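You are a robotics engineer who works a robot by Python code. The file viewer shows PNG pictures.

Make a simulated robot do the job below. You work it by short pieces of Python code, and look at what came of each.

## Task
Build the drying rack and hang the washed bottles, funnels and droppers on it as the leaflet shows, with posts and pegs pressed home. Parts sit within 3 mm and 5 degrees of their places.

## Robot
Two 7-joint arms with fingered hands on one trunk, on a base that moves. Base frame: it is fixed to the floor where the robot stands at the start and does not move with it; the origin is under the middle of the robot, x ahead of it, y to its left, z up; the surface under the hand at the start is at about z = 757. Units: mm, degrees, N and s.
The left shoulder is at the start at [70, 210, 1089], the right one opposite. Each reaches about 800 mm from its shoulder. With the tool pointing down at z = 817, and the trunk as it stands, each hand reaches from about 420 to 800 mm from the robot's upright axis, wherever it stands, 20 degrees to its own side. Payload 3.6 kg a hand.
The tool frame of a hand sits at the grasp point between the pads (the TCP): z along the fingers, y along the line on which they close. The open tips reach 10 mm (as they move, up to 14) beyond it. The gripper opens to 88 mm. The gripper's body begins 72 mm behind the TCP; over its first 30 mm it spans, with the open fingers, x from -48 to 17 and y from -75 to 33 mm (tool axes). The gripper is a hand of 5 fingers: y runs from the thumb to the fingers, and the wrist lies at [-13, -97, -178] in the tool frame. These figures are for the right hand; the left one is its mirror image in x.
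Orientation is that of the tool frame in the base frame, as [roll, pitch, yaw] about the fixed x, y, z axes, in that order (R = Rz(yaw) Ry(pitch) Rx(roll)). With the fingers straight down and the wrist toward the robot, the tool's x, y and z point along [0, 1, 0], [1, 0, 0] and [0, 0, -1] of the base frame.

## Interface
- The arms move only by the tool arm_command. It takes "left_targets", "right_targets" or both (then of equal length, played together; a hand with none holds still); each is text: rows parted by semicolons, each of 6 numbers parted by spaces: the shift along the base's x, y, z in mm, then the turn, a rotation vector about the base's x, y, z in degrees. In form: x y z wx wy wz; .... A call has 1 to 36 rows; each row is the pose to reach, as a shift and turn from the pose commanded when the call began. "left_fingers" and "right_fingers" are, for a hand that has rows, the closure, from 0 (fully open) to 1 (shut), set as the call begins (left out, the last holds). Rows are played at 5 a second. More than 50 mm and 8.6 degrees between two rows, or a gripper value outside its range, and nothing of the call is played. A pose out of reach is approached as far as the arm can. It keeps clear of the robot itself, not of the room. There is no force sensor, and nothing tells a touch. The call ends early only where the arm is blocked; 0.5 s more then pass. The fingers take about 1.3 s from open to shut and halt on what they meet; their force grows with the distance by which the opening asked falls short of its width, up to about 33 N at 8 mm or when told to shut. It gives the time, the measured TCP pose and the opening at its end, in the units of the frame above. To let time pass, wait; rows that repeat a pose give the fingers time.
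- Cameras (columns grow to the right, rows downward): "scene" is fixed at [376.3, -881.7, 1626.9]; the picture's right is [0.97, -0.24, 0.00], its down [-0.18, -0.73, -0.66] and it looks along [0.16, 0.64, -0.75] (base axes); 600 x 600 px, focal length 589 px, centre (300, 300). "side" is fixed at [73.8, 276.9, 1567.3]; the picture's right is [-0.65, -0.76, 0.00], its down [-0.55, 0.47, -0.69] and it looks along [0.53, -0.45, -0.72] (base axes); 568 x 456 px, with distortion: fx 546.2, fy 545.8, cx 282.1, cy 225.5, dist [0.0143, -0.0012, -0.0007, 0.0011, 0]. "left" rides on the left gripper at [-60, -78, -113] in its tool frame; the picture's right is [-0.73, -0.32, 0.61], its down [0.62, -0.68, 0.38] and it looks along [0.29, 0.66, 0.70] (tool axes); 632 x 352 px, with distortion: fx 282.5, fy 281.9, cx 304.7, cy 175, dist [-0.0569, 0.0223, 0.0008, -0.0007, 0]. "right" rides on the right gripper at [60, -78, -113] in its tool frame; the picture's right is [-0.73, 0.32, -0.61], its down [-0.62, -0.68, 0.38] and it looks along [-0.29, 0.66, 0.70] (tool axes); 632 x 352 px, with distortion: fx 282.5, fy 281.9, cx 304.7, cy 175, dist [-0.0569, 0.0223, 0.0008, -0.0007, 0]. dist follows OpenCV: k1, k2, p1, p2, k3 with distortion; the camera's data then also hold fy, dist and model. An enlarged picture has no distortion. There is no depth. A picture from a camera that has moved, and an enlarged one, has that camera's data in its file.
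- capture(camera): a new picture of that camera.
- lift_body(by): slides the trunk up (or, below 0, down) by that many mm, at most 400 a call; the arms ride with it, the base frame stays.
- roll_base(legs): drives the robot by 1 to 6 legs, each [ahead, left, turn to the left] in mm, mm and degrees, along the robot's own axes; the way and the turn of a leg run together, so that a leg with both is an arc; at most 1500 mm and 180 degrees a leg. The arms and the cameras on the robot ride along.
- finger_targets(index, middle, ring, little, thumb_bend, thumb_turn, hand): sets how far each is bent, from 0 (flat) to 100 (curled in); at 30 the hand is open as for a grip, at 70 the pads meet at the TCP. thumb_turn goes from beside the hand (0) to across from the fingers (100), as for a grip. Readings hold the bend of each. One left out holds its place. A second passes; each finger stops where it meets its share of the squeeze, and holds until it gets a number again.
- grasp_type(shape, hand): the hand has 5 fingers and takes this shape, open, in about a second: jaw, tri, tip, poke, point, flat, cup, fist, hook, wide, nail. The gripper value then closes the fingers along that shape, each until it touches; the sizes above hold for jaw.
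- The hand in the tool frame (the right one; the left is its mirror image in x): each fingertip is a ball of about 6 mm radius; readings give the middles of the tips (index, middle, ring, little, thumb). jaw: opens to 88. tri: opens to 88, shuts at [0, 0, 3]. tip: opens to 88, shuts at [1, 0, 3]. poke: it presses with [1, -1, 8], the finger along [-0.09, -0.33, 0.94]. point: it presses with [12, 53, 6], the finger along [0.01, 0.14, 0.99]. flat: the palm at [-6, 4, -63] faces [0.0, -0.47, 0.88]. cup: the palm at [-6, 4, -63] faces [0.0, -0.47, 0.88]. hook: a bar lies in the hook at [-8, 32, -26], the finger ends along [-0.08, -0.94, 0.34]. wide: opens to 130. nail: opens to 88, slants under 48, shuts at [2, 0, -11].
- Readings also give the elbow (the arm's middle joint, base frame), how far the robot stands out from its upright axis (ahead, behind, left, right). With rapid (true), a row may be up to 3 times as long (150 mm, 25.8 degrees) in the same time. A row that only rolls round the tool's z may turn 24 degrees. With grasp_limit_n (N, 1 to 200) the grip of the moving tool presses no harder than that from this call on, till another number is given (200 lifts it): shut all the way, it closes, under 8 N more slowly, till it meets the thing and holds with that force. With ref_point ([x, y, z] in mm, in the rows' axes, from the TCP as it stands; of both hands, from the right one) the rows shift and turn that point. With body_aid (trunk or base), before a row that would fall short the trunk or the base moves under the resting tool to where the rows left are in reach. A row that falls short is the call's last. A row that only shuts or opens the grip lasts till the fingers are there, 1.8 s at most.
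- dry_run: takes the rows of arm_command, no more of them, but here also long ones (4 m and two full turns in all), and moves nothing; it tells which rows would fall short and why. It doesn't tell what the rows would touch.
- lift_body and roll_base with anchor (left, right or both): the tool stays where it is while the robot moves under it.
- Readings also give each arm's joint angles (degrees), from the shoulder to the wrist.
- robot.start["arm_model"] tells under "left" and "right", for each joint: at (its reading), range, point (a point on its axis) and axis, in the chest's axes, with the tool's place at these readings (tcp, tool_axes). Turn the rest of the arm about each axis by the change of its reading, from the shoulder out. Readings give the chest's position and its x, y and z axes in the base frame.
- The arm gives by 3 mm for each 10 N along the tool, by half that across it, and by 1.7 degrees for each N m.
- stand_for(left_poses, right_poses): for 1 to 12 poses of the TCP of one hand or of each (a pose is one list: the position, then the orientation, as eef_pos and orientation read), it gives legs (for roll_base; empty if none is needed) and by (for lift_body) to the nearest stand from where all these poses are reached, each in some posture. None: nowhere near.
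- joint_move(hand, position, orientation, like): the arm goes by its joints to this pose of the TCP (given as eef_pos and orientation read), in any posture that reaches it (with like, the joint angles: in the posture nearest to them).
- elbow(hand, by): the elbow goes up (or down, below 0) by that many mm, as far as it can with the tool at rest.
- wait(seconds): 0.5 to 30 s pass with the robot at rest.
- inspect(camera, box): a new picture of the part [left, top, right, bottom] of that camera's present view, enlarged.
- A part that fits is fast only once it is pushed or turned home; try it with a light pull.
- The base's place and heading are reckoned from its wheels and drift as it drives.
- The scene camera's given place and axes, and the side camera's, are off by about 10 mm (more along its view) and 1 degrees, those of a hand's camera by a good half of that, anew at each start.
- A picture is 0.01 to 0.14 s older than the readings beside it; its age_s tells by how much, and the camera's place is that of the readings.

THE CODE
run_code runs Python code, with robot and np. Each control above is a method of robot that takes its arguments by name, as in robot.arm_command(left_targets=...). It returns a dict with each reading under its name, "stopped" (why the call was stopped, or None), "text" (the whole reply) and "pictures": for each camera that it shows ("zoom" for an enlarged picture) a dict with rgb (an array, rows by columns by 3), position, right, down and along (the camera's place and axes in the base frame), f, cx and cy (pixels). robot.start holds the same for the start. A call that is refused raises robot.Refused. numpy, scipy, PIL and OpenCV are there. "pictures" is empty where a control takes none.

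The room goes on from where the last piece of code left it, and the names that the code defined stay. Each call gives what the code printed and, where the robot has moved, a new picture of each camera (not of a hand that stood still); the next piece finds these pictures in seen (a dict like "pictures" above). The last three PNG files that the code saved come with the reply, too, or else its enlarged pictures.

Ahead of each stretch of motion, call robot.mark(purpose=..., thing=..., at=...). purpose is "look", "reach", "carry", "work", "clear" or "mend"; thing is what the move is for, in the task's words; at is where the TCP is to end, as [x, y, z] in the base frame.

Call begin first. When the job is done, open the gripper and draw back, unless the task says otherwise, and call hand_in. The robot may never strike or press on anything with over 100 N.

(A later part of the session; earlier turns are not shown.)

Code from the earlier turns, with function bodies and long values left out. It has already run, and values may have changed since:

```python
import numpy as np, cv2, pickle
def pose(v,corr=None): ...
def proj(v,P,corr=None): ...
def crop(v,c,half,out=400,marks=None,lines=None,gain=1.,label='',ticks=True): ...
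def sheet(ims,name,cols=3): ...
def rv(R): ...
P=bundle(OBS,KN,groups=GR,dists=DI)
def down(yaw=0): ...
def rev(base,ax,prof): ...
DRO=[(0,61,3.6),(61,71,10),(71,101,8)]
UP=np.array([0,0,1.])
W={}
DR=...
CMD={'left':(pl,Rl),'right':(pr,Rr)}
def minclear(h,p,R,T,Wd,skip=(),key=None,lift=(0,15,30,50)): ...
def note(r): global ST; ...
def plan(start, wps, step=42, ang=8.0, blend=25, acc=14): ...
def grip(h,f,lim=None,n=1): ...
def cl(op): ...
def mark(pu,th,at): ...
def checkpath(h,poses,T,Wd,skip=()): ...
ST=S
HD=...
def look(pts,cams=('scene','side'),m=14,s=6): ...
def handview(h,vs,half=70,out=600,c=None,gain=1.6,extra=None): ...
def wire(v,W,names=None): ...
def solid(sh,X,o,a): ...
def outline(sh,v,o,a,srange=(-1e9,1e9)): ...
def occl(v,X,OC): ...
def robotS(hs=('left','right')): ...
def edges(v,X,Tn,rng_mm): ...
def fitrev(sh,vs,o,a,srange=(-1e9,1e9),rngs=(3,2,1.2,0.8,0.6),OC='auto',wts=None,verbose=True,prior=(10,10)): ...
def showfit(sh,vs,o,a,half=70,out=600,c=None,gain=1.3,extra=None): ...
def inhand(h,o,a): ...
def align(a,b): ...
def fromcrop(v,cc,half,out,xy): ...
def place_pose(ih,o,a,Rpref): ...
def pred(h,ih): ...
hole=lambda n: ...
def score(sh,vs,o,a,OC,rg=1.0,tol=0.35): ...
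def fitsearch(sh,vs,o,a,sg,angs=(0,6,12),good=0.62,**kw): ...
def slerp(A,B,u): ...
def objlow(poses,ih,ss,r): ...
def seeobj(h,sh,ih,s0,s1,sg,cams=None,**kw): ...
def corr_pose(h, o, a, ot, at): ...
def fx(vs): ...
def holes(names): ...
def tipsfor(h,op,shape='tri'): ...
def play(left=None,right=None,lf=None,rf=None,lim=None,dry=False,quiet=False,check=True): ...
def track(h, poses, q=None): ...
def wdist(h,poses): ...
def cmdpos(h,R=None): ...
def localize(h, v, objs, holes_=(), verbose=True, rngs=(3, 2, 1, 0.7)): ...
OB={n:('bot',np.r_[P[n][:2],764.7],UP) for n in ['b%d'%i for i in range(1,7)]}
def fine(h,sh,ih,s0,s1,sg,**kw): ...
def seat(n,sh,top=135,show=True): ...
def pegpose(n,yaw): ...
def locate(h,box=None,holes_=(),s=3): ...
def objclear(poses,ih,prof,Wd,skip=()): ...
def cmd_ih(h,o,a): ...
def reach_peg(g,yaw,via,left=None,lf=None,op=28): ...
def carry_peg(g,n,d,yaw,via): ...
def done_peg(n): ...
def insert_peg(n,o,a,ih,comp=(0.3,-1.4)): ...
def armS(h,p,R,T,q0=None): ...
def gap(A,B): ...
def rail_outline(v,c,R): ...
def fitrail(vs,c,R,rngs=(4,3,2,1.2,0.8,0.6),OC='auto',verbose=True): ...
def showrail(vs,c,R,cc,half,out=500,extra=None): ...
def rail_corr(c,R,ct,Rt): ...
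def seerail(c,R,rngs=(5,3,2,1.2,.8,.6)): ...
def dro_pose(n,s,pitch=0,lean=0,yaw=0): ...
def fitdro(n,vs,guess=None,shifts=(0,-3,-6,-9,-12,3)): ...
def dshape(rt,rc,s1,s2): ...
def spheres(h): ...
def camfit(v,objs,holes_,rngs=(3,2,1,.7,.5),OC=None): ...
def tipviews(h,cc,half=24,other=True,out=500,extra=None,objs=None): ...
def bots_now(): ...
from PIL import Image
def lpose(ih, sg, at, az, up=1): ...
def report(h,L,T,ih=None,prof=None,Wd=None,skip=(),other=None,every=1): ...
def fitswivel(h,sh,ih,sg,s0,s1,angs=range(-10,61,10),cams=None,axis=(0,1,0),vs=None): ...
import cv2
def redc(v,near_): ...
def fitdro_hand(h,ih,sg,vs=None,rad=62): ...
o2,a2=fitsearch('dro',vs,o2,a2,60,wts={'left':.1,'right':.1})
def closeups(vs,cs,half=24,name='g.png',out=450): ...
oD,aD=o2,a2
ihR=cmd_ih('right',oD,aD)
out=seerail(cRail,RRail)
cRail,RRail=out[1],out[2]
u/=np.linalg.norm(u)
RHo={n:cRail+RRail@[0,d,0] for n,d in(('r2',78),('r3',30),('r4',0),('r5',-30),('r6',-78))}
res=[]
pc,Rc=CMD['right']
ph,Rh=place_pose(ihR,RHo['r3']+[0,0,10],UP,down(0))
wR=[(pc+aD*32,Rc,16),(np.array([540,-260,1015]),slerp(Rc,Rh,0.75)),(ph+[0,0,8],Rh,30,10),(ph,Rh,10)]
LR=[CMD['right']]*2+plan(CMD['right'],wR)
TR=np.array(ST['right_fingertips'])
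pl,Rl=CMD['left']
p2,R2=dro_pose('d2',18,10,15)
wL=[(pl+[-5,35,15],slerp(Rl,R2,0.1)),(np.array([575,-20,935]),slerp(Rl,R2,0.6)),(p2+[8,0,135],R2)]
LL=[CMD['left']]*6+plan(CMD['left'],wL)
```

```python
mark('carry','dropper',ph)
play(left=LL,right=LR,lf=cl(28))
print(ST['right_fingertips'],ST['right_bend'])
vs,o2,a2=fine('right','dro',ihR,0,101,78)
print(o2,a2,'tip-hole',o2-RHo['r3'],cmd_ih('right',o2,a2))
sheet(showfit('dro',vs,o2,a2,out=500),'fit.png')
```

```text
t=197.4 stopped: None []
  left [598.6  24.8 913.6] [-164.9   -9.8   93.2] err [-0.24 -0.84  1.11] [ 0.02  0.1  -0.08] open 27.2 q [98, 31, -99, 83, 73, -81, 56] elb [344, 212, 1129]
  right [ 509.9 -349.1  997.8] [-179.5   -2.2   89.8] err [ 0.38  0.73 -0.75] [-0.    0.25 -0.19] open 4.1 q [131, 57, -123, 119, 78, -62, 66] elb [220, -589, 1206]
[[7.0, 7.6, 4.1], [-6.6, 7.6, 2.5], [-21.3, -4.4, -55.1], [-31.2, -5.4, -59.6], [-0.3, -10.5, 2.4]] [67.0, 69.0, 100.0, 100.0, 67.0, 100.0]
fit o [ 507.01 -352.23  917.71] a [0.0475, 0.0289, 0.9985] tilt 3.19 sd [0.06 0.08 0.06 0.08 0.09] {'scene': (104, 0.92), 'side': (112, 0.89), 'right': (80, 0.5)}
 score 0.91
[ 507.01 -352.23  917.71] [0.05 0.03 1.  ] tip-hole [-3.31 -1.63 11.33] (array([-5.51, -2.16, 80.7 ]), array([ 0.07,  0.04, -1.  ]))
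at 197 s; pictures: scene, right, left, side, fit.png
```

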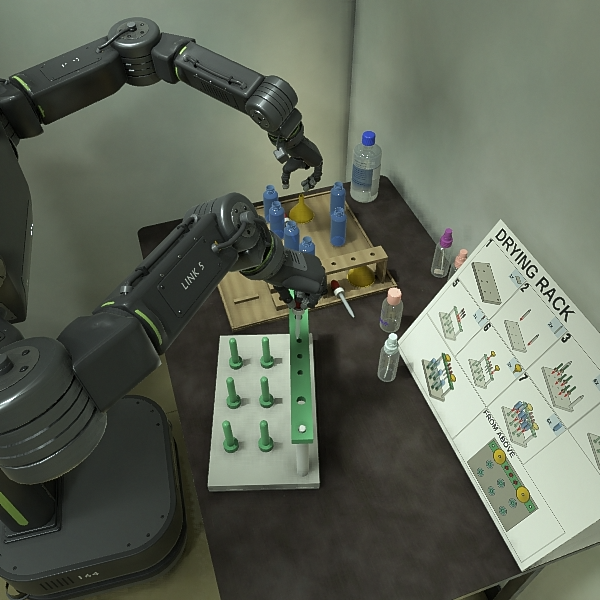

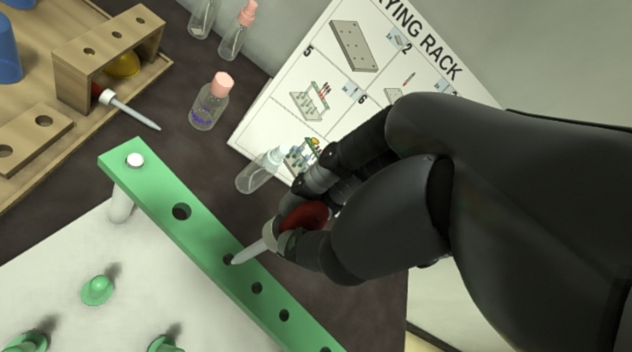

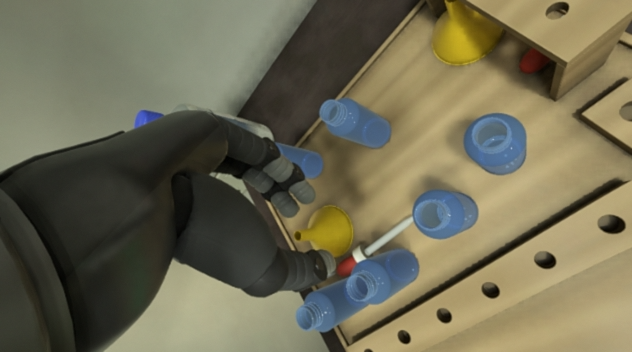

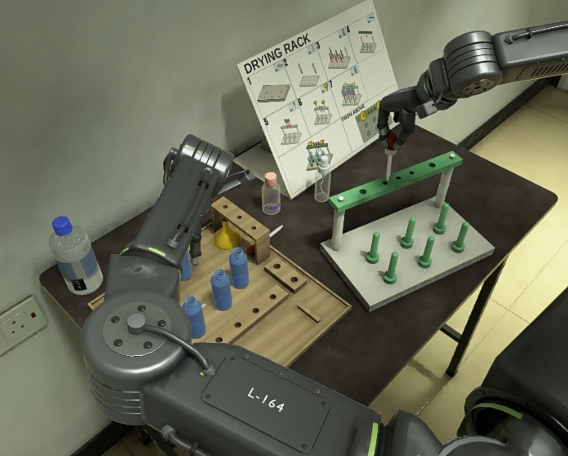

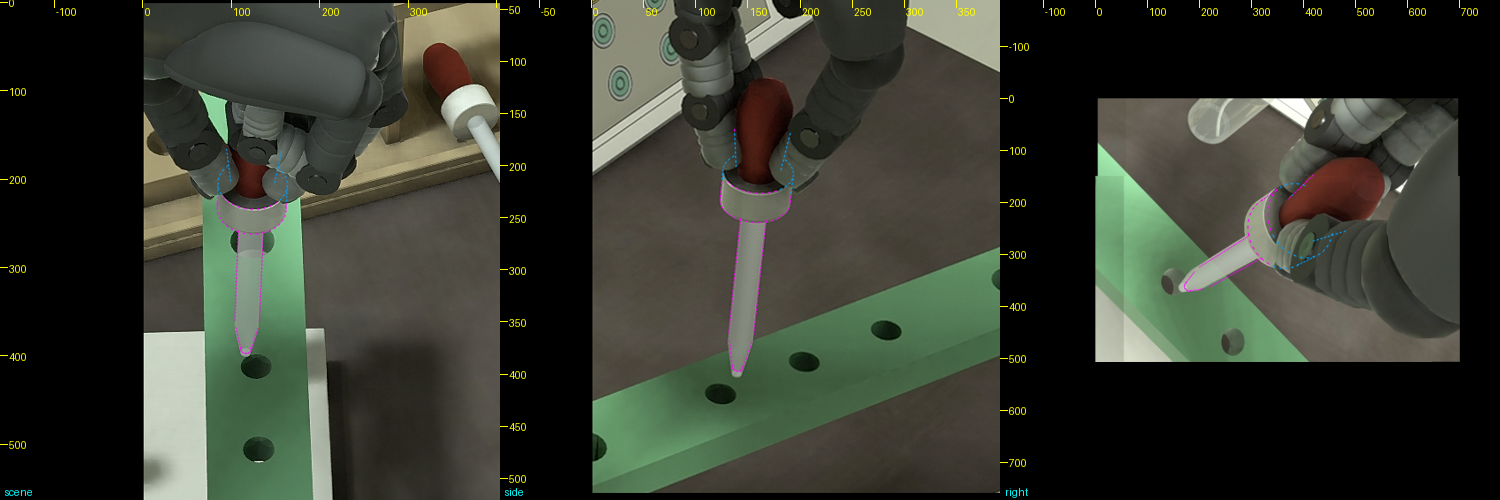

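```python
ihR=cmd_ih('right',o2,a2); H=RHo['r3']
p1,R1=place_pose(ihR,H+[0,0,5],UP,CMD['right'][1]); pe=p1-[0,0,5+59.6]
mark('carry','dropper',pe)
L=[(0.35*CMD['right'][0]+0.65*p1+[0,0,1.5],slerp(CMD['right'][1],R1,0.65)),(p1,R1)]+[(p1-[0,0,d],R1) for d in(4,10,18,29,42,54,61,64.6)]
play(right=L)
vs,o2,a2=fine('right','dro',ihR,0,101,78)
print(o2,a2,'collar-hole',o2+60*a2-H,cmd_ih('right',o2,a2),ST['right_bend'])
sheet(showfit('dro',vs,o2,a2,out=500),'fit.png')
```

```text
t=199.7 stopped: None []
  right [ 509.9 -351.1  927.4] [177.8  -4.   89.9] err [ 0.91 -0.56 -0.29] [ 0.14  0.27 -0.22] open 4.0 q [118, 61, -123, 123, 60, -56, 75] elb [228, -598, 1165]
fit o [ 509.32 -350.    846.94] a [0.0217, -0.016, 0.9996] tilt 1.54 sd [0.1  0.14 0.07 0.11 0.13] {'scene': (42, 0.93), 'side': (88, 0.86), 'right': (68, 0.74)}
 score 0.61
[ 509.32 -350.    846.94] [ 0.02 -0.02  1.  ] collar-hole [ 0.3  -0.35  0.54] (array([-4.89, -3.15, 80.54]), array([ 0.05,  0.06, -1.  ])) [67.0, 69.0, 100.0, 100.0, 67.0, 100.0]
at 200 s; pictures: scene, right, side, fit.png
```

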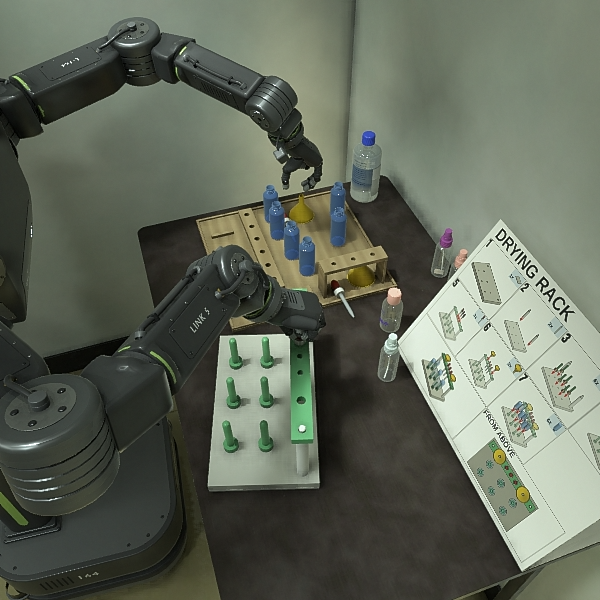

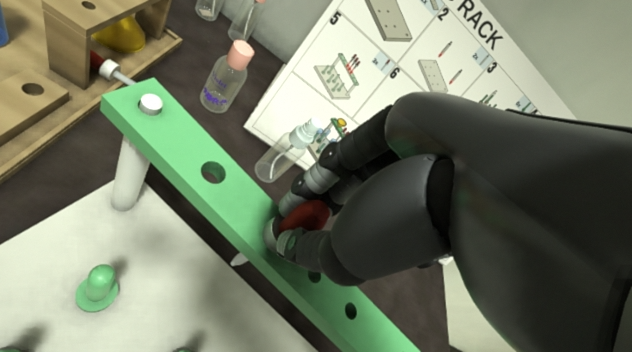

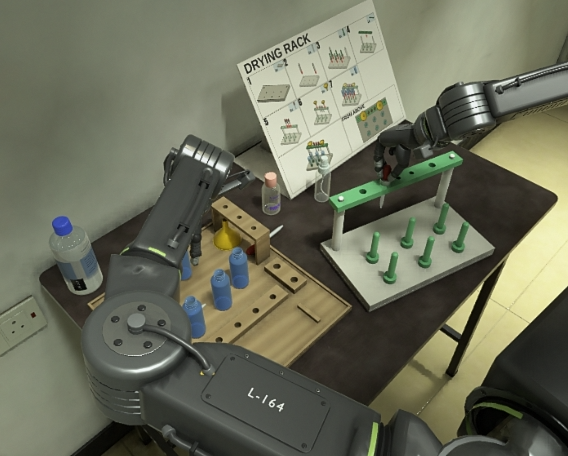

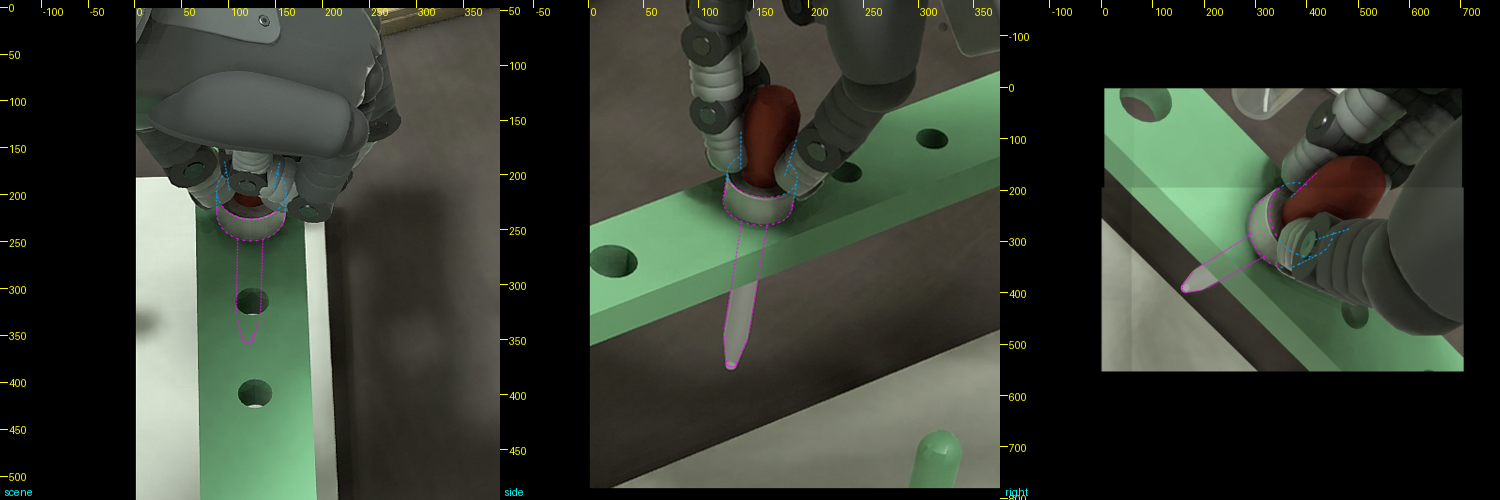

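```python
W['d1R']=rev(RHo['r3']-[0,0,60],UP,DRO)
vs=look([DR['d2'][0],DR['d2'][1]],('scene','side','left'),m=20); fitdro('d2',vs,shifts=(0,-2,2))
sheet(showfit('dro',vs,*OB['d2'][1:],out=500),'d2.png',cols=3)
def pinch_pose(n,s,pitch,lean,x0=-1.0,z0=3.0):
    p,R=dro_pose(n,s,pitch,lean); a,b=DR[n]; u=(b-a)/np.linalg.norm(b-a)
    return a+u*s-R@[x0,0,z0],R
p2,R2=pinch_pose('d2',18,10,15); o,a=OB['d2'][1:]
ih=(R2.T@(o-p2),R2.T@a); print(ih)
Tt=tipsfor('left',6,'tip')
for HOx in ([520,-135,900],[560,-135,915],[590,-120,920]):
  for az in(-30,-15,0,15):
    pH,RH=lpose(ih,18,HOx,az)
    L=plan((p2+[0,0,120],R2),[(pH,RH)]); Q=track('left',L)
    A,el=armS('left',pH,RH,Tt,Q[-1][:7])
    B,_=armS('right',np.array(HOx)+[0,0,64],down(10),TR)
    print(HOx,az,len(L),Q[-1].round(0),Q[:,7].max().round(1),el.round(0),gap(A,B),checkpath('left',[(pH,RH)],Tt,W)[0])
```

```text
d2 tip [591.81  11.24 773.39] end [586.1  112.08 772.81] score 0.67
(array([-18.73,  -0.81,  -0.02]), array([0.98, 0.04, 0.17]))
[520, -135, 900] -30 22 [  92.   33. -137.  106.  -92.  -54.   78.    0.] 0.1 [ 339.  232. 1086.] 38.0 (30.6, 'tray', 'camera')
[520, -135, 900] -15 21 [  98.   22. -147.  113.  -63.  -72.   60.    0.] 0.0 [ 358.  191. 1105.] 37.1 (30.6, 'tray', 'camera')
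[520, -135, 900] 0 20 [  78.   31. -122.  116.  -53.  -67.   32.    0.] 18.4 [ 339.  215. 1027.] 36.9 (26.6, 'tray', 'camera')
[520, -135, 900] 15 18 [  66.   26. -109.  115.  -46.  -78.   15.    0.] 52.6 [331. 189. 974.] 37.4 (30.4, 'tray', 'camera')
[560, -135, 915] -30 22 [  91.   34. -131.   98.  -97.  -49.   87.    0.] 0.1 [ 339.  231. 1083.] 38.0 (31.6, 'pegholder', 'camera')
[560, -135, 915] -15 21 [  98.   24. -142.  107.  -65.  -63.   64.    0.] 0.1 [ 358.  191. 1114.] 37.1 (39.4, 'pegholder', 'camera')
[560, -135, 915] 0 20 [  94.   21. -137.  111.  -45.  -73.   47.    0.] 5.5 [ 365.  170. 1099.] 36.9 (45.6, 'tray', 'camera')
[560, -135, 915] 15 18 [  79.   22. -117.  110.  -38.  -78.   24.    0.] 34.9 [ 355.  174. 1026.] 37.4 (43.9, 'tray', 'camera')
[590, -120, 920] -30 22 [  89.   35. -127.   92. -105.  -47.   96.    0.] 0.1 [ 336.  235. 1076.] 38.0 (13.3, 'b3', 'camera')
[590, -120, 920] -15 21 [  96.   28. -137.  101.  -70.  -57.   70.    0.] 0.1 [ 351.  208. 1105.] 37.1 (36.6, 'pegholder', 'camera')
[590, -120, 920] 0 20 [ 101.   16. -145.  106.  -43.  -75.   58.    0.] 0.1 [ 368.  155. 1128.] 36.9 (41.7, 'pegholder', 'camera')
[590, -120, 920] 15 18 [  86.   21. -124.  106.  -35.  -77.   33.    0.] 19.2 [ 364.  169. 1062.] 37.4 (50.6, 'tray', 'camera')
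at 200 s; pictures: d2.png
```

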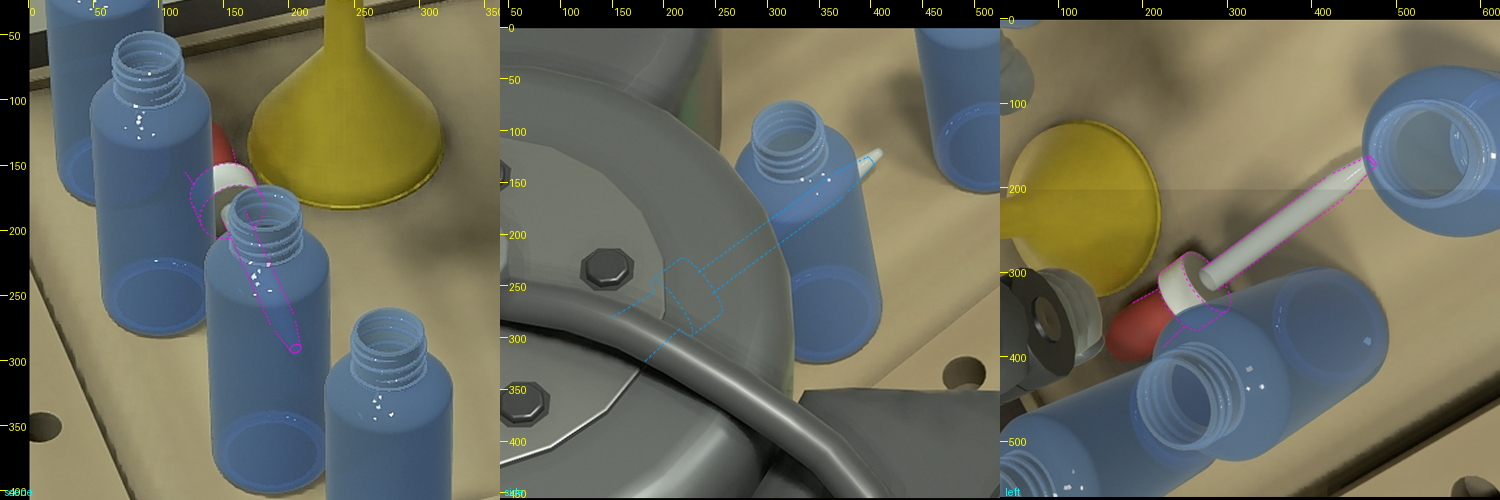

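```python
DR['d2']=(np.array([591.2,8.3,774.8]),np.array([585.4,109.1,774.4])); u=(DR['d2'][1]-DR['d2'][0]); u/=np.linalg.norm(u); W['d2']=rev(DR['d2'][0],u,DRO); OB['d2']=('dro',DR['d2'][0],u)
HO2=np.array([540,-140,910.]); RW=(HO2+[0,0,112],down(10))
p2,R2=pinch_pose('d2',18,10,15,z0=2.4)
Tt=tipsfor('left',14,'tip')
pl,Rl=CMD['left']
LL=[(pl-[0,0,2],Rl),(pl-[0,0,7],Rl)]+plan((pl-[0,0,7],Rl),[(p2+[4,0,70],R2,22),(p2+[1,0,25],R2,22),(p2+[0.5,0,12],R2,10)])
pc,Rc=CMD['right']
LR=[(pc,Rc)]*2+plan(CMD['right'],[(pc+[0,0,55],Rc,25),RW])
Wd=dict(W); Wd.pop('d2')
report('left',LL+[(p2,R2)],Tt,Wd=Wd,other=RW)
report('right',LR,tipsfor('right',32),every=2,other=LL[6])
print(len(LL),len(LR)); play(left=LL,right=LR,dry=True)
```

```text
0 [599.  26. 910.] hand (55.2, 'b2', 'thumbtip') arms 41.6 elb [ 348.  209. 1139.]
 1 [599.  26. 905.] hand (50.7, 'b2', 'thumbtip') arms 42.1 elb [ 348.  209. 1135.]
 2 [598.  26. 895.] hand (41.4, 'b2', 'thumbtip') arms 43.4 elb [ 349.  210. 1126.]
 3 [597.  26. 874.] hand (23.7, 'b2', 'thumbtip') arms 47.9 elb [ 349.  211. 1110.]
 4 [595.  27. 852.] hand (14.4, 'b2', 'thumbtip') arms 56.6 elb [ 350.  211. 1100.]
 5 [594.  27. 830.] hand (6.5, 'b2', 'thumbtip') arms 69.2 elb [ 350.  210. 1090.]
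 6 [592.  27. 809.] hand (5.6, 'b2', 'thumbtip') arms 71.7 elb [ 351.  208. 1080.]
 7 [592.  27. 797.] hand (5.2, 'b2', 'thumbtip') arms 73.6 elb [ 351.  207. 1074.]
 8 [591.  27. 789.] hand (5.1, 'b2', 'thumbtip') arms 75.2 elb [ 351.  205. 1070.]
 9 [591.  27. 777.] hand (-1.4, 'tray', 'indextip') arms 78.4 elb [ 351.  204. 1064.]
 0 [ 509. -351.  928.] hand (7.8, 'd1R', 'middletip') arms 249.7 elb [ 226. -598. 1164.]
 2 [ 509. -351.  937.] hand (8.0, 'd1R', 'middletip') arms 251.1 elb [ 224. -598. 1167.]
 4 [ 510. -344.  978.] hand (23.9, 'd1R', 'thumbtip') arms 253.9 elb [ 222. -595. 1184.]
 6 [ 519. -281.  996.] hand (69.5, 'd1R', 'thumbtip') arms 194.3 elb [ 263. -552. 1212.]
 8 [ 531. -203. 1010.] hand (99, '', '') arms 124.9 elb [ 304. -489. 1234.]
10 [ 539. -148. 1020.] hand (99, '', '') arms 77.4 elb [ 324. -440. 1242.]
11 [ 540. -140. 1022.] hand (99, '', '') arms 69.4 elb [ 327. -433. 1243.]
9 12
12 rows; ['every row is in reach']
at 200 s; pictures: scene, side
```

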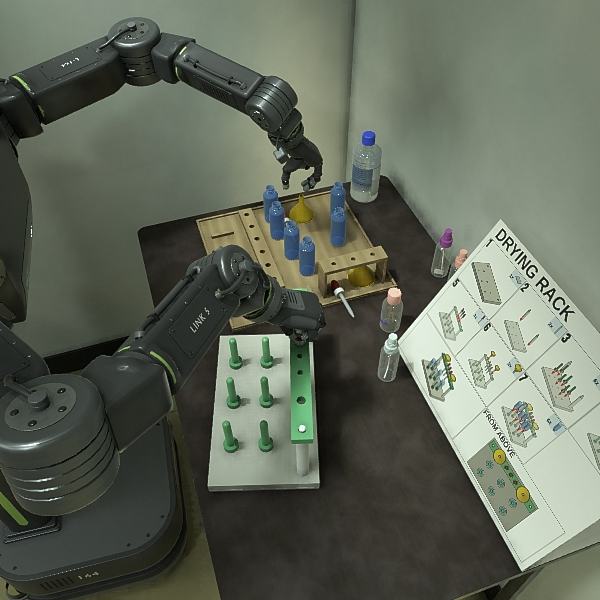

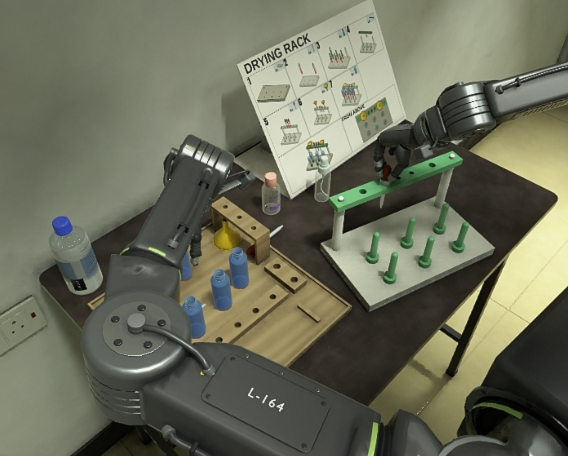

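```python
RW=(np.array([535,-215,1022.]),down(10))
LR=[(pc,Rc)]*2+plan(CMD['right'],[(pc+[0,0,55],Rc,25),RW])
mark('reach','dropper',p2)
r=robot.grasp_type(shape='tip',hand='left'); note(r)
print(ST['left_fingertips'])
LL=[(pl-[0,0,1],Rl)]+LL
play(left=LL,right=LR,lf=cl(14),rf=cl(32))
print(ST['left_fingertips'])
vs=look([RHo['r3']-[0,0,60],RHo['r3']+[0,0,41]],m=16)
o,a=fitsearch('dro',vs,RHo['r3']-[0,0,60],UP,60,angs=(0,)); print('d1 collar-hole',o+60*a-RHo['r3'])
ims=showfit('dro',vs,o,a,out=450)
cc=DR['d2'][0]+u*18
vs,pt,Rt,im2=tipviews('left',cc,out=450,extra=lambda v:[proj(v,np.array([DR['d2'][0],DR['d2'][1]]))])
print(pt,CMD['left'][0],rv(Rt@CMD['left'][1].T))
sheet(ims+im2,'fit.png')
```

```text
[[-0.1, 48.6, 1.5], [7.0, -2.9, -37.9], [20.9, -6.6, -47.3], [30.7, -7.2, -52.1], [-0.4, -49.3, 2.1]]
t=203.3 stopped: None []
  left [590.8  26.4 788.9] [-164.9   -9.7   93.2] err [-0.45 -0.5  -0.28] [-0.08  0.09 -0.08] open 13.2 q [93, 28, -115, 82, 70, -64, 64] elb [355, 199, 1101]
  right [ 534.9 -213.6 1022.9] [-179.8    0.1   99.9] err [-0.1  1.4  0.9] [-0.13  0.18 -0.1 ] open 32.4 q [124, 35, -112, 108, 82, -63, 67] elb [297, -496, 1235]
[[0.2, 12.7, 4.7], [6.9, -2.6, -39.2], [21.1, -6.4, -45.3], [30.9, -7.7, -50.8], [-0.2, -14.6, 3.5]]
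fit o [ 509.38 -350.71  846.71] a [0.0022, -0.0006, 1.0] tilt 0.13 sd [0.09 0.14 0.08 0.08 0.12] {'scene': (86, 0.9), 'side': (118, 0.82)}
 score 0.60
d1 collar-hole [-0.8  -0.15  0.33]
loc [-1.3  -1.65  0.67 -0.13 -0.32  0.05] n 492 inl 0.79 true-cmd [-1.76 -2.14  0.38]
[589.5   24.75 789.57] [591.25  26.9  789.18] [-0.2  -0.23 -0.03]
at 203 s; pictures: scene, right, left, side, fit.png
```

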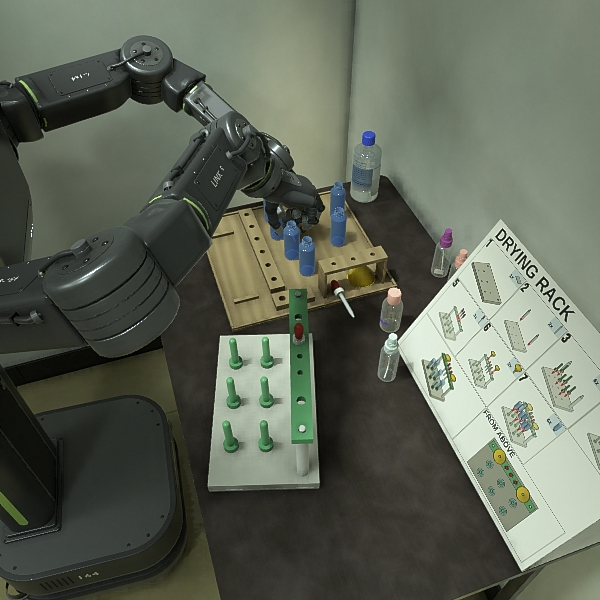

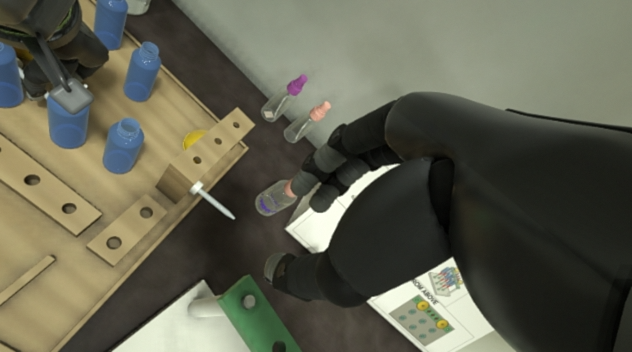

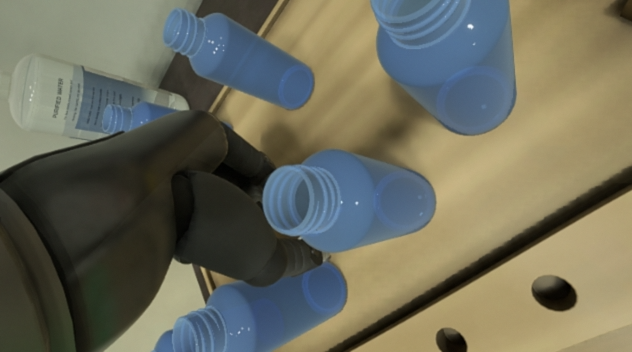

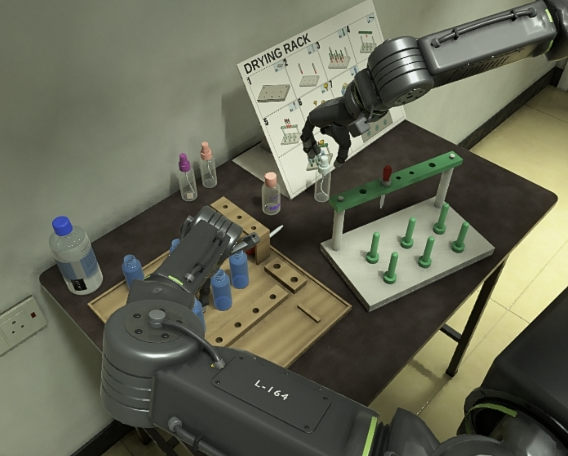

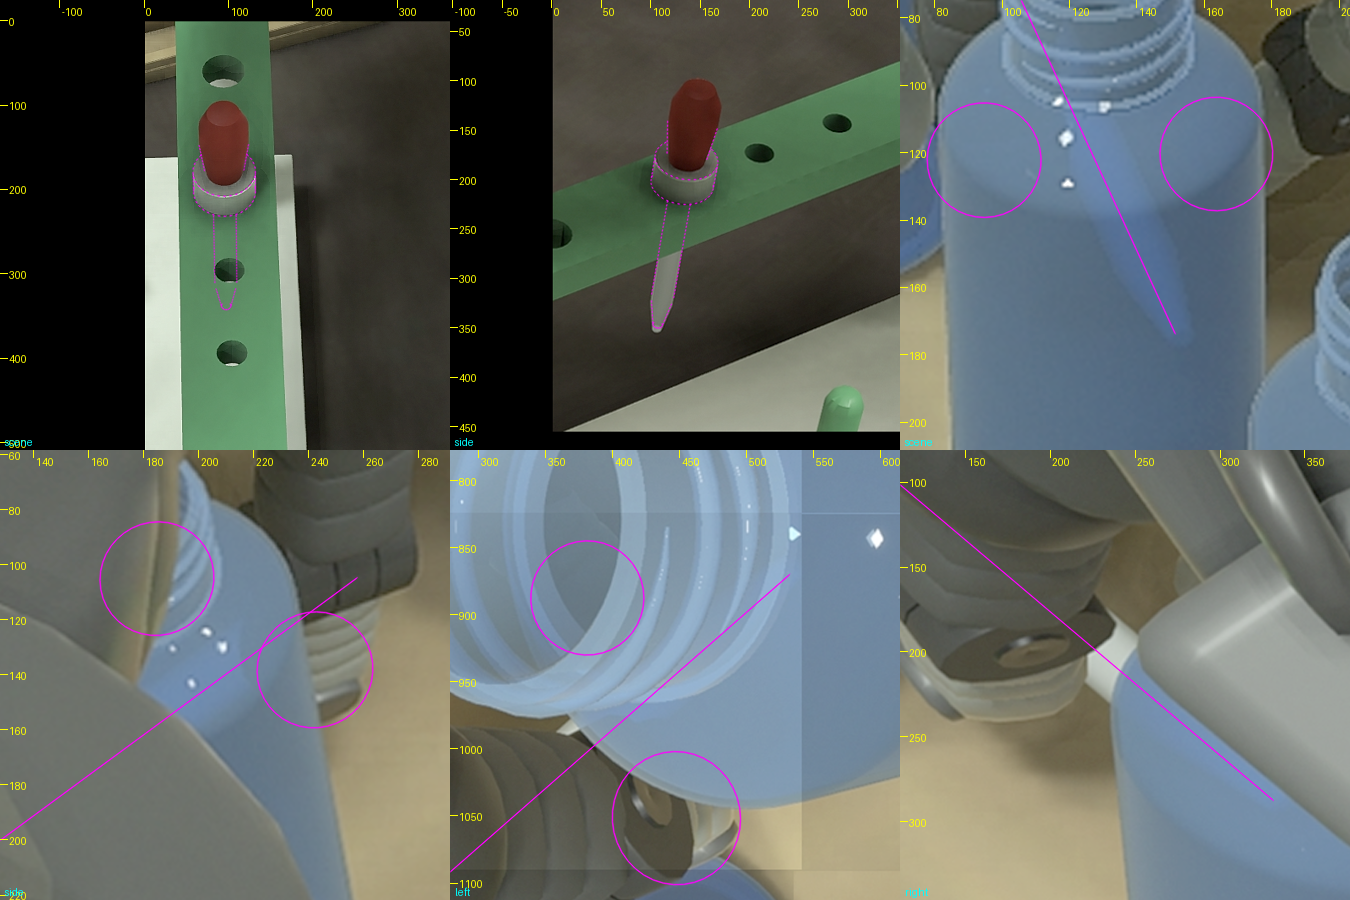

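```python
OB['d1R']=('dro',o,a)
pn=p2+[2.4,2.0,0]
mark('reach','dropper',pn)
play(left=[(pn+[0,0,7],R2),(pn+[0,0,2],R2),(pn,R2)])
grip('left',1.0,lim=4)
print(ST['left_fingertips'],ST['left_bend'])
vs,pt,Rt,im2=tipviews('left',cc,out=450,extra=lambda v:[proj(v,np.array([DR['d2'][0],DR['d2'][1]]))])
sheet(im2,'fit.png',cols=4)
```

```text
t=204.1 stopped: None []
  left [592.7  27.3 780. ] [-165.    -9.6   93.3] err [-0.45 -1.6   2.82] [-0.17 -0.01  0.01] open 13.3 q [91, 28, -115, 80, 69, -63, 64] elb [352, 196, 1089]
t=205.6 stopped: None []
  left [592.5  28.  776.8] [-165.    -9.7   93.2] err [-0.65 -0.9  -0.38] [-0.07 -0.   -0.09] open 0.0 q [91, 28, -115, 80, 69, -63, 64] elb [352, 196, 1089]
[[-0.9, 7.3, 4.2], [6.5, -3.5, -45.4], [20.4, -6.2, -51.6], [30.4, -7.1, -55.3], [0.2, -7.4, 2.5]] [67.0, 97.0, 98.0, 99.0, 70.0, 100.0]
loc [-0.4  -0.94  1.3  -0.08 -0.27  0.08] n 485 inl 0.82 true-cmd [-1.05 -1.84  0.91]
at 206 s; pictures: scene, left, side, fit.png
```

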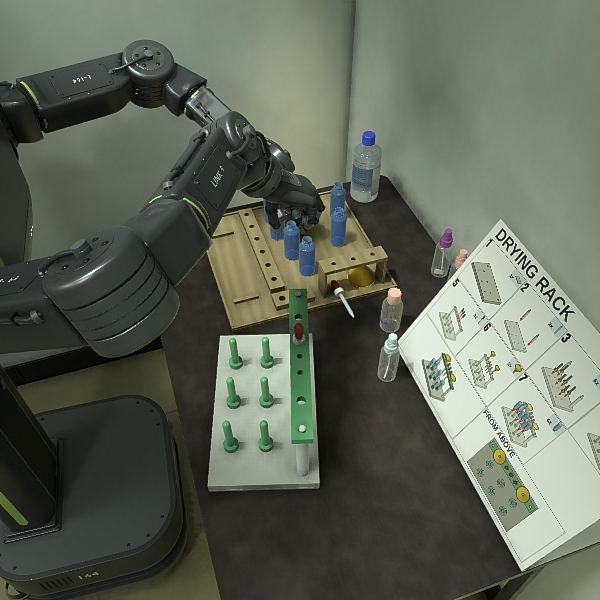

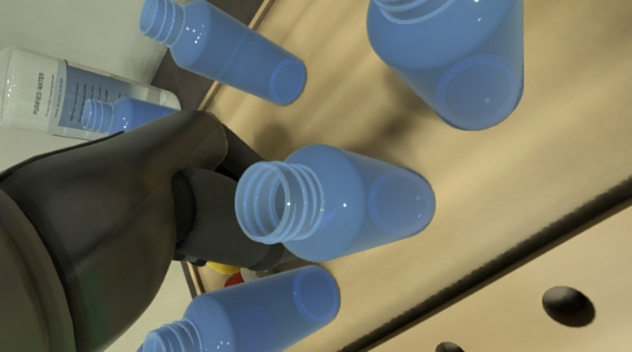

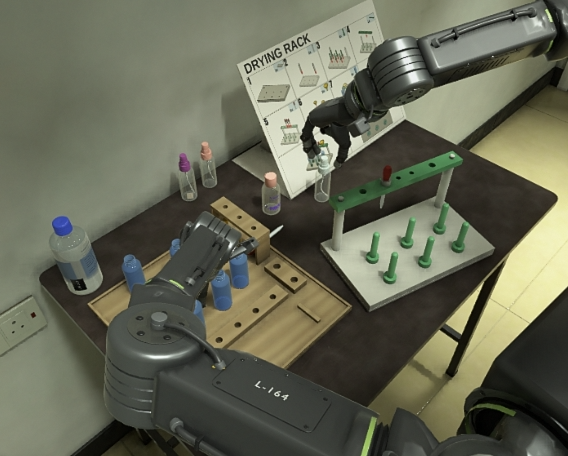

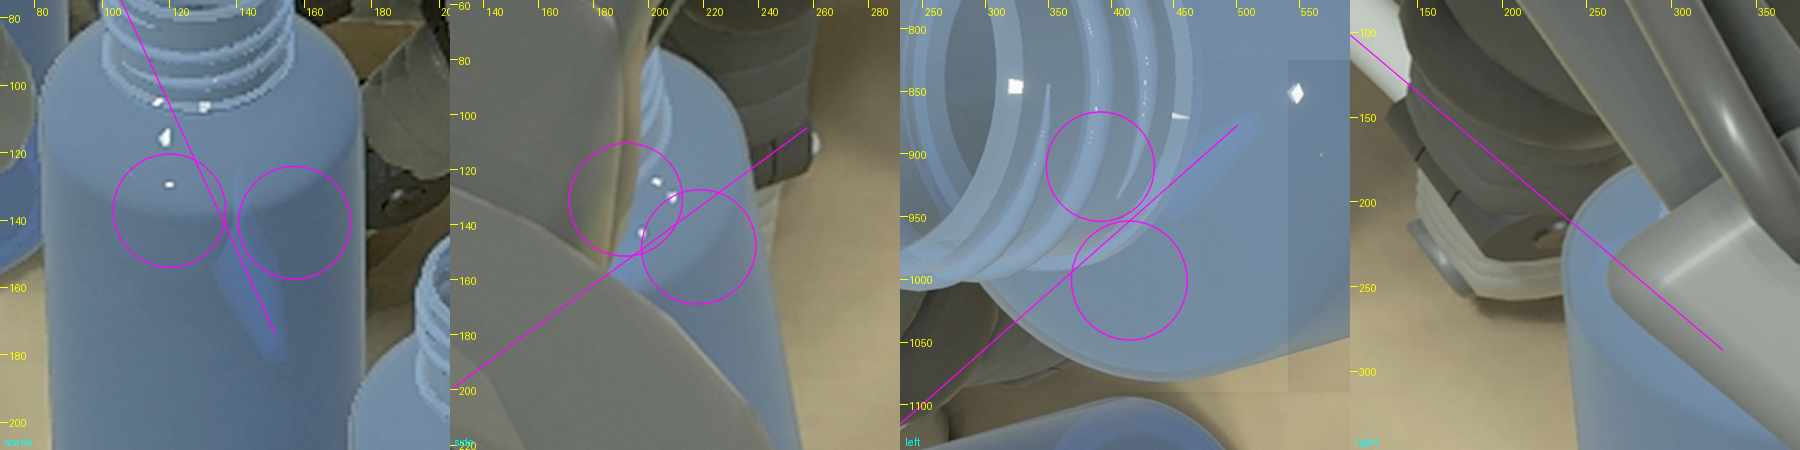

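```python
OB.pop('d2',None); Wd2=W.pop('d2',None)
pc,Rc=CMD['left']
o0=DR['d2'][0]+[0.8,-0.5,-0.5]; ihL=cmd_ih('left',o0,u)
mark('carry','dropper',HO2)
play(left=[(pc+[0.5,0,5],Rc),(pc+[1.5,0,12],Rc)])
print(ST['left_fingertips'],ST['left_bend'])
o=o0+[1.5,0,12]
vs=look([o,o+101*u,o+101*u-[0,0,15]],('scene','side','left','right'),m=20)
sheet(showfit('dro',vs,o,u,out=450),'fit.png',cols=4)
```

```text
t=206.5 stopped: None []
  left [593.3  28.2 789.5] [-165.1   -9.8   93.3] err [-1.35 -0.7   0.32] [ 0.03 -0.1  -0.01] open 0.0 q [92, 28, -114, 81, 70, -64, 64] elb [352, 196, 1093]
[[-0.9, 7.3, 4.2], [6.4, -2.9, -45.6], [21.3, -6.5, -52.3], [30.6, -6.0, -57.9], [0.2, -7.4, 2.5]] [67.0, 98.0, 99.0, 100.0, 70.0, 100.0]
at 206 s; pictures: scene, left, side, fit.png
```

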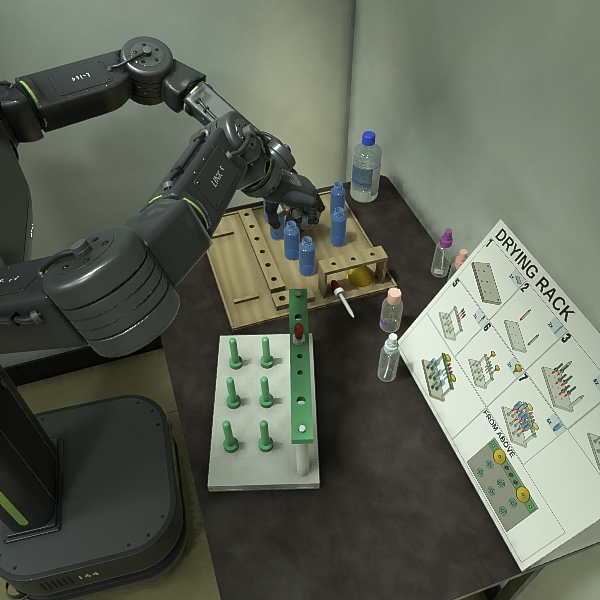

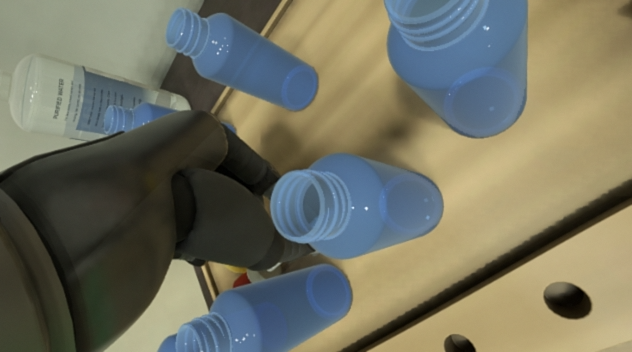

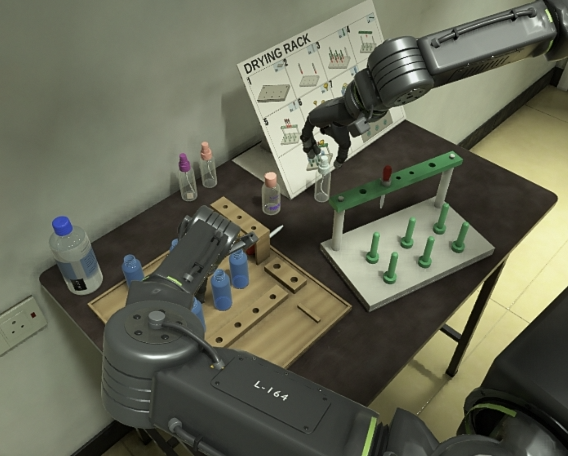

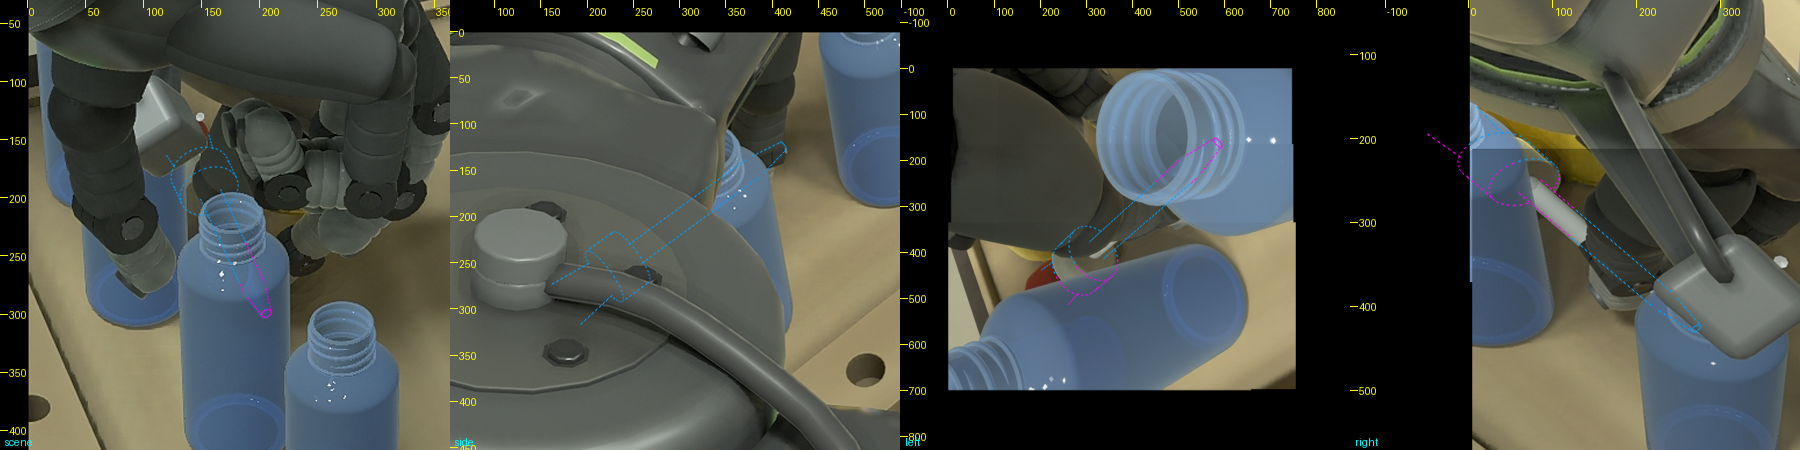

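```python
def enh(im,clip=6):
    a=np.array(im); lab=cv2.cvtColor(a,cv2.COLOR_RGB2LAB); c=cv2.createCLAHE(clip,(3,3)); lab[...,0]=c.apply(lab[...,0]); return Image.fromarray(cv2.cvtColor(lab,cv2.COLOR_LAB2RGB))
ims=[]
for k,c,half in(('scene',o+u*15,30),('left',o+u*15,30),('left',o+u*65,30),('right',o+u*55,30)):
    v=vs[k]; pp,RR,f_=pose(v); z=(c-pp)@RR[:,2]
    ims.append(enh(crop(v,proj(v,c),half*f_/z,600,lines=[proj(v,np.array([o,o+101*u])),proj(v,np.array([o0,o0+101*u]))],ticks=False,label=k)))
sheet(ims,'e.png',cols=2)
```

```text
Traceback (most recent call last):
  File "code100", line 7, in <module>
    sheet(ims,'e.png',cols=2)
    ~~~~~^^^^^^^^^^^^^^^^^^^^
AttributeError: 'Image' object has no attribute 'shape'. Did you mean: 'save'?
at 206 s; pictures: none, as the robot has not moved
```

```python
sheet([np.array(i) for i in ims],'e.png',cols=2)
```

```text
at 206 s; pictures: e.png
```

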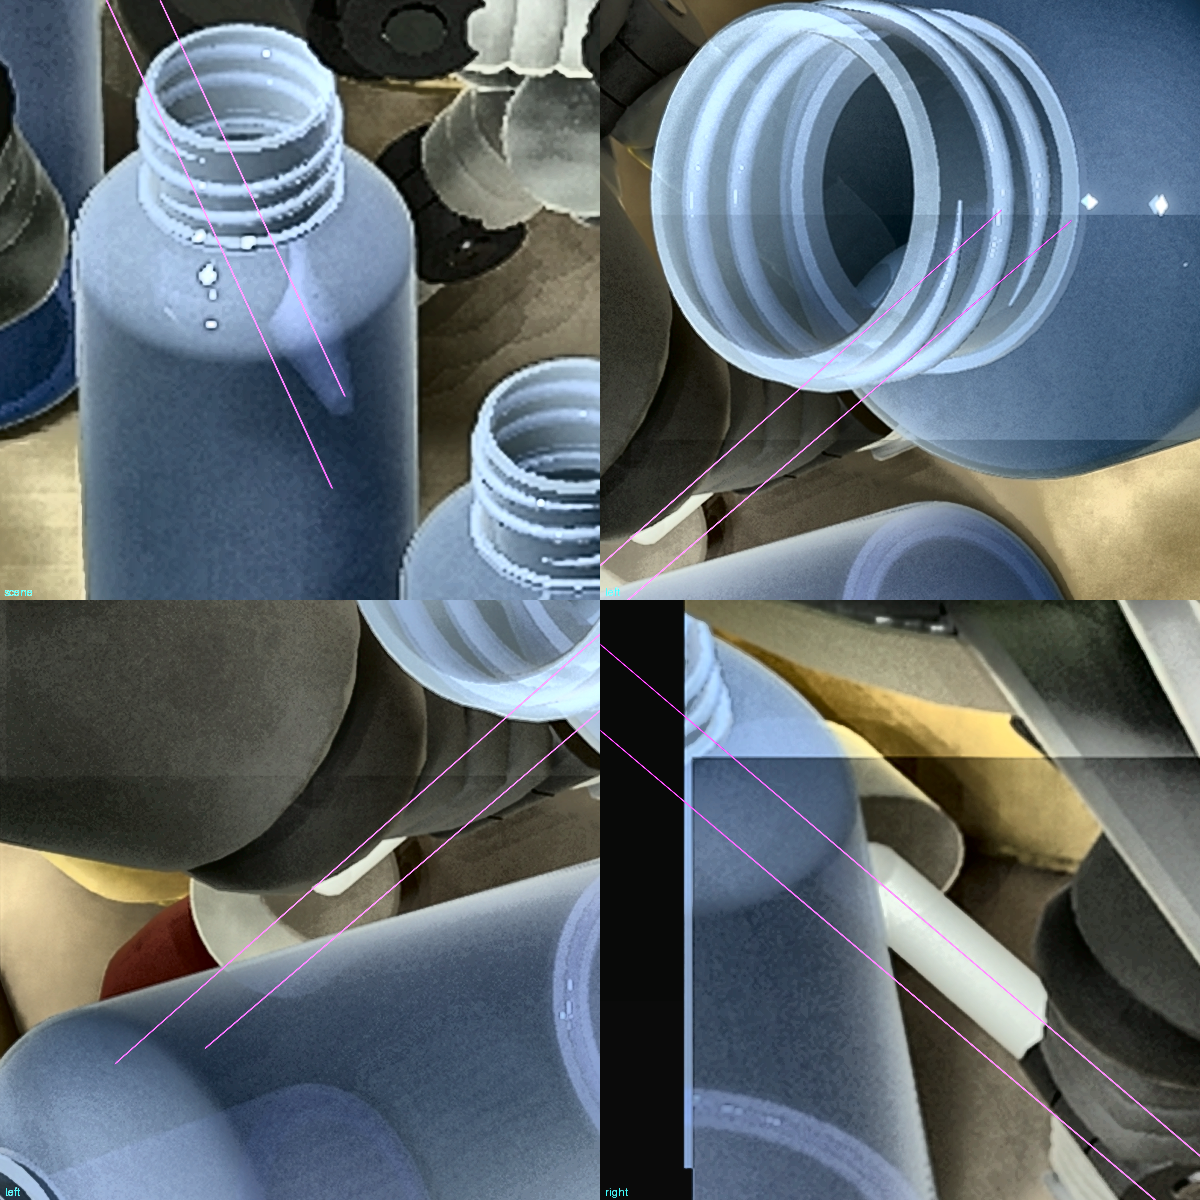

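```python
pc,Rc=CMD['left']; Tt=np.array(ST['left_fingertips'])
L=plan(CMD['left'],[(pc+[3,-1,50],Rc,25),(pc+[3,-6,105],Rc,30)])
report('left',L,Tt,ihL,DRO)
mark('carry','dropper',HO2)
play(left=L)
print(ST['left_fingertips'],ST['left_bend'])
vs,o2,a2=fitswivel('left','dro',ihL,18,0,101,angs=range(-40,11,10))
print(o2,a2,cmd_ih('left',o2,a2),ihL)
sheet(showfit('dro',vs,o2,a2,out=500),'fit.png')
```

```text
0 [595.  29. 798.] hand (8.9, 'b2', 'thumb') obj (2.9, 'b1') arms 146.7 elb [ 356.  198. 1099.]
 1 [596.  28. 818.] hand (10.0, 'b2', 'thumb') obj (4.1, 'b1') arms 138.6 elb [ 354.  200. 1109.]
 2 [597.  27. 841.] hand (12.8, 'b2', 'thumbtip') obj (5.7, 'b1') arms 128.3 elb [ 353.  202. 1120.]
 3 [598.  25. 867.] hand (23.6, 'b2', 'thumbtip') obj (14.1, 'b1') arms 119.1 elb [ 351.  203. 1133.]
 4 [598.  24. 887.] hand (36.5, 'b2', 'thumbtip') obj (27.9, 'b1') arms 113.9 elb [ 350.  203. 1142.]
 5 [598.  23. 894.] hand (42.8, 'b2', 'thumbtip') obj (34.2, 'b1') arms 112.3 elb [ 349.  203. 1146.]
t=208.1 stopped: None []
  left [595.7  22.4 894.6] [-164.9   -9.8   93.2] err [-1.95 -0.5   0.42] [ 0.02  0.1  -0.08] open 0.0 q [104, 29, -113, 84, 80, -72, 59] elb [346, 201, 1158]
[[-0.9, 7.3, 4.2], [6.4, -2.9, -45.6], [21.3, -6.5, -52.3], [30.6, -6.0, -57.9], [0.2, -7.4, 2.5]] [67.0, 98.0, 99.0, 100.0, 70.0, 100.0]
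fit o [598.39   4.53 887.88] a [-0.0594, 0.9965, -0.0583] tilt 86.66 sd [2.38 3.89 7.03 1.58 3.39] {'left': (58, 0.93)}
 score 0.98
[598.39   4.53 887.88] [-0.06  1.   -0.06] (array([-19.18,   0.49,   3.07]), array([0.97, 0.06, 0.22])) (array([-21.18,  -2.47,  -0.09]), array([0.98, 0.04, 0.17]))
at 208 s; pictures: scene, left, side, fit.png
```

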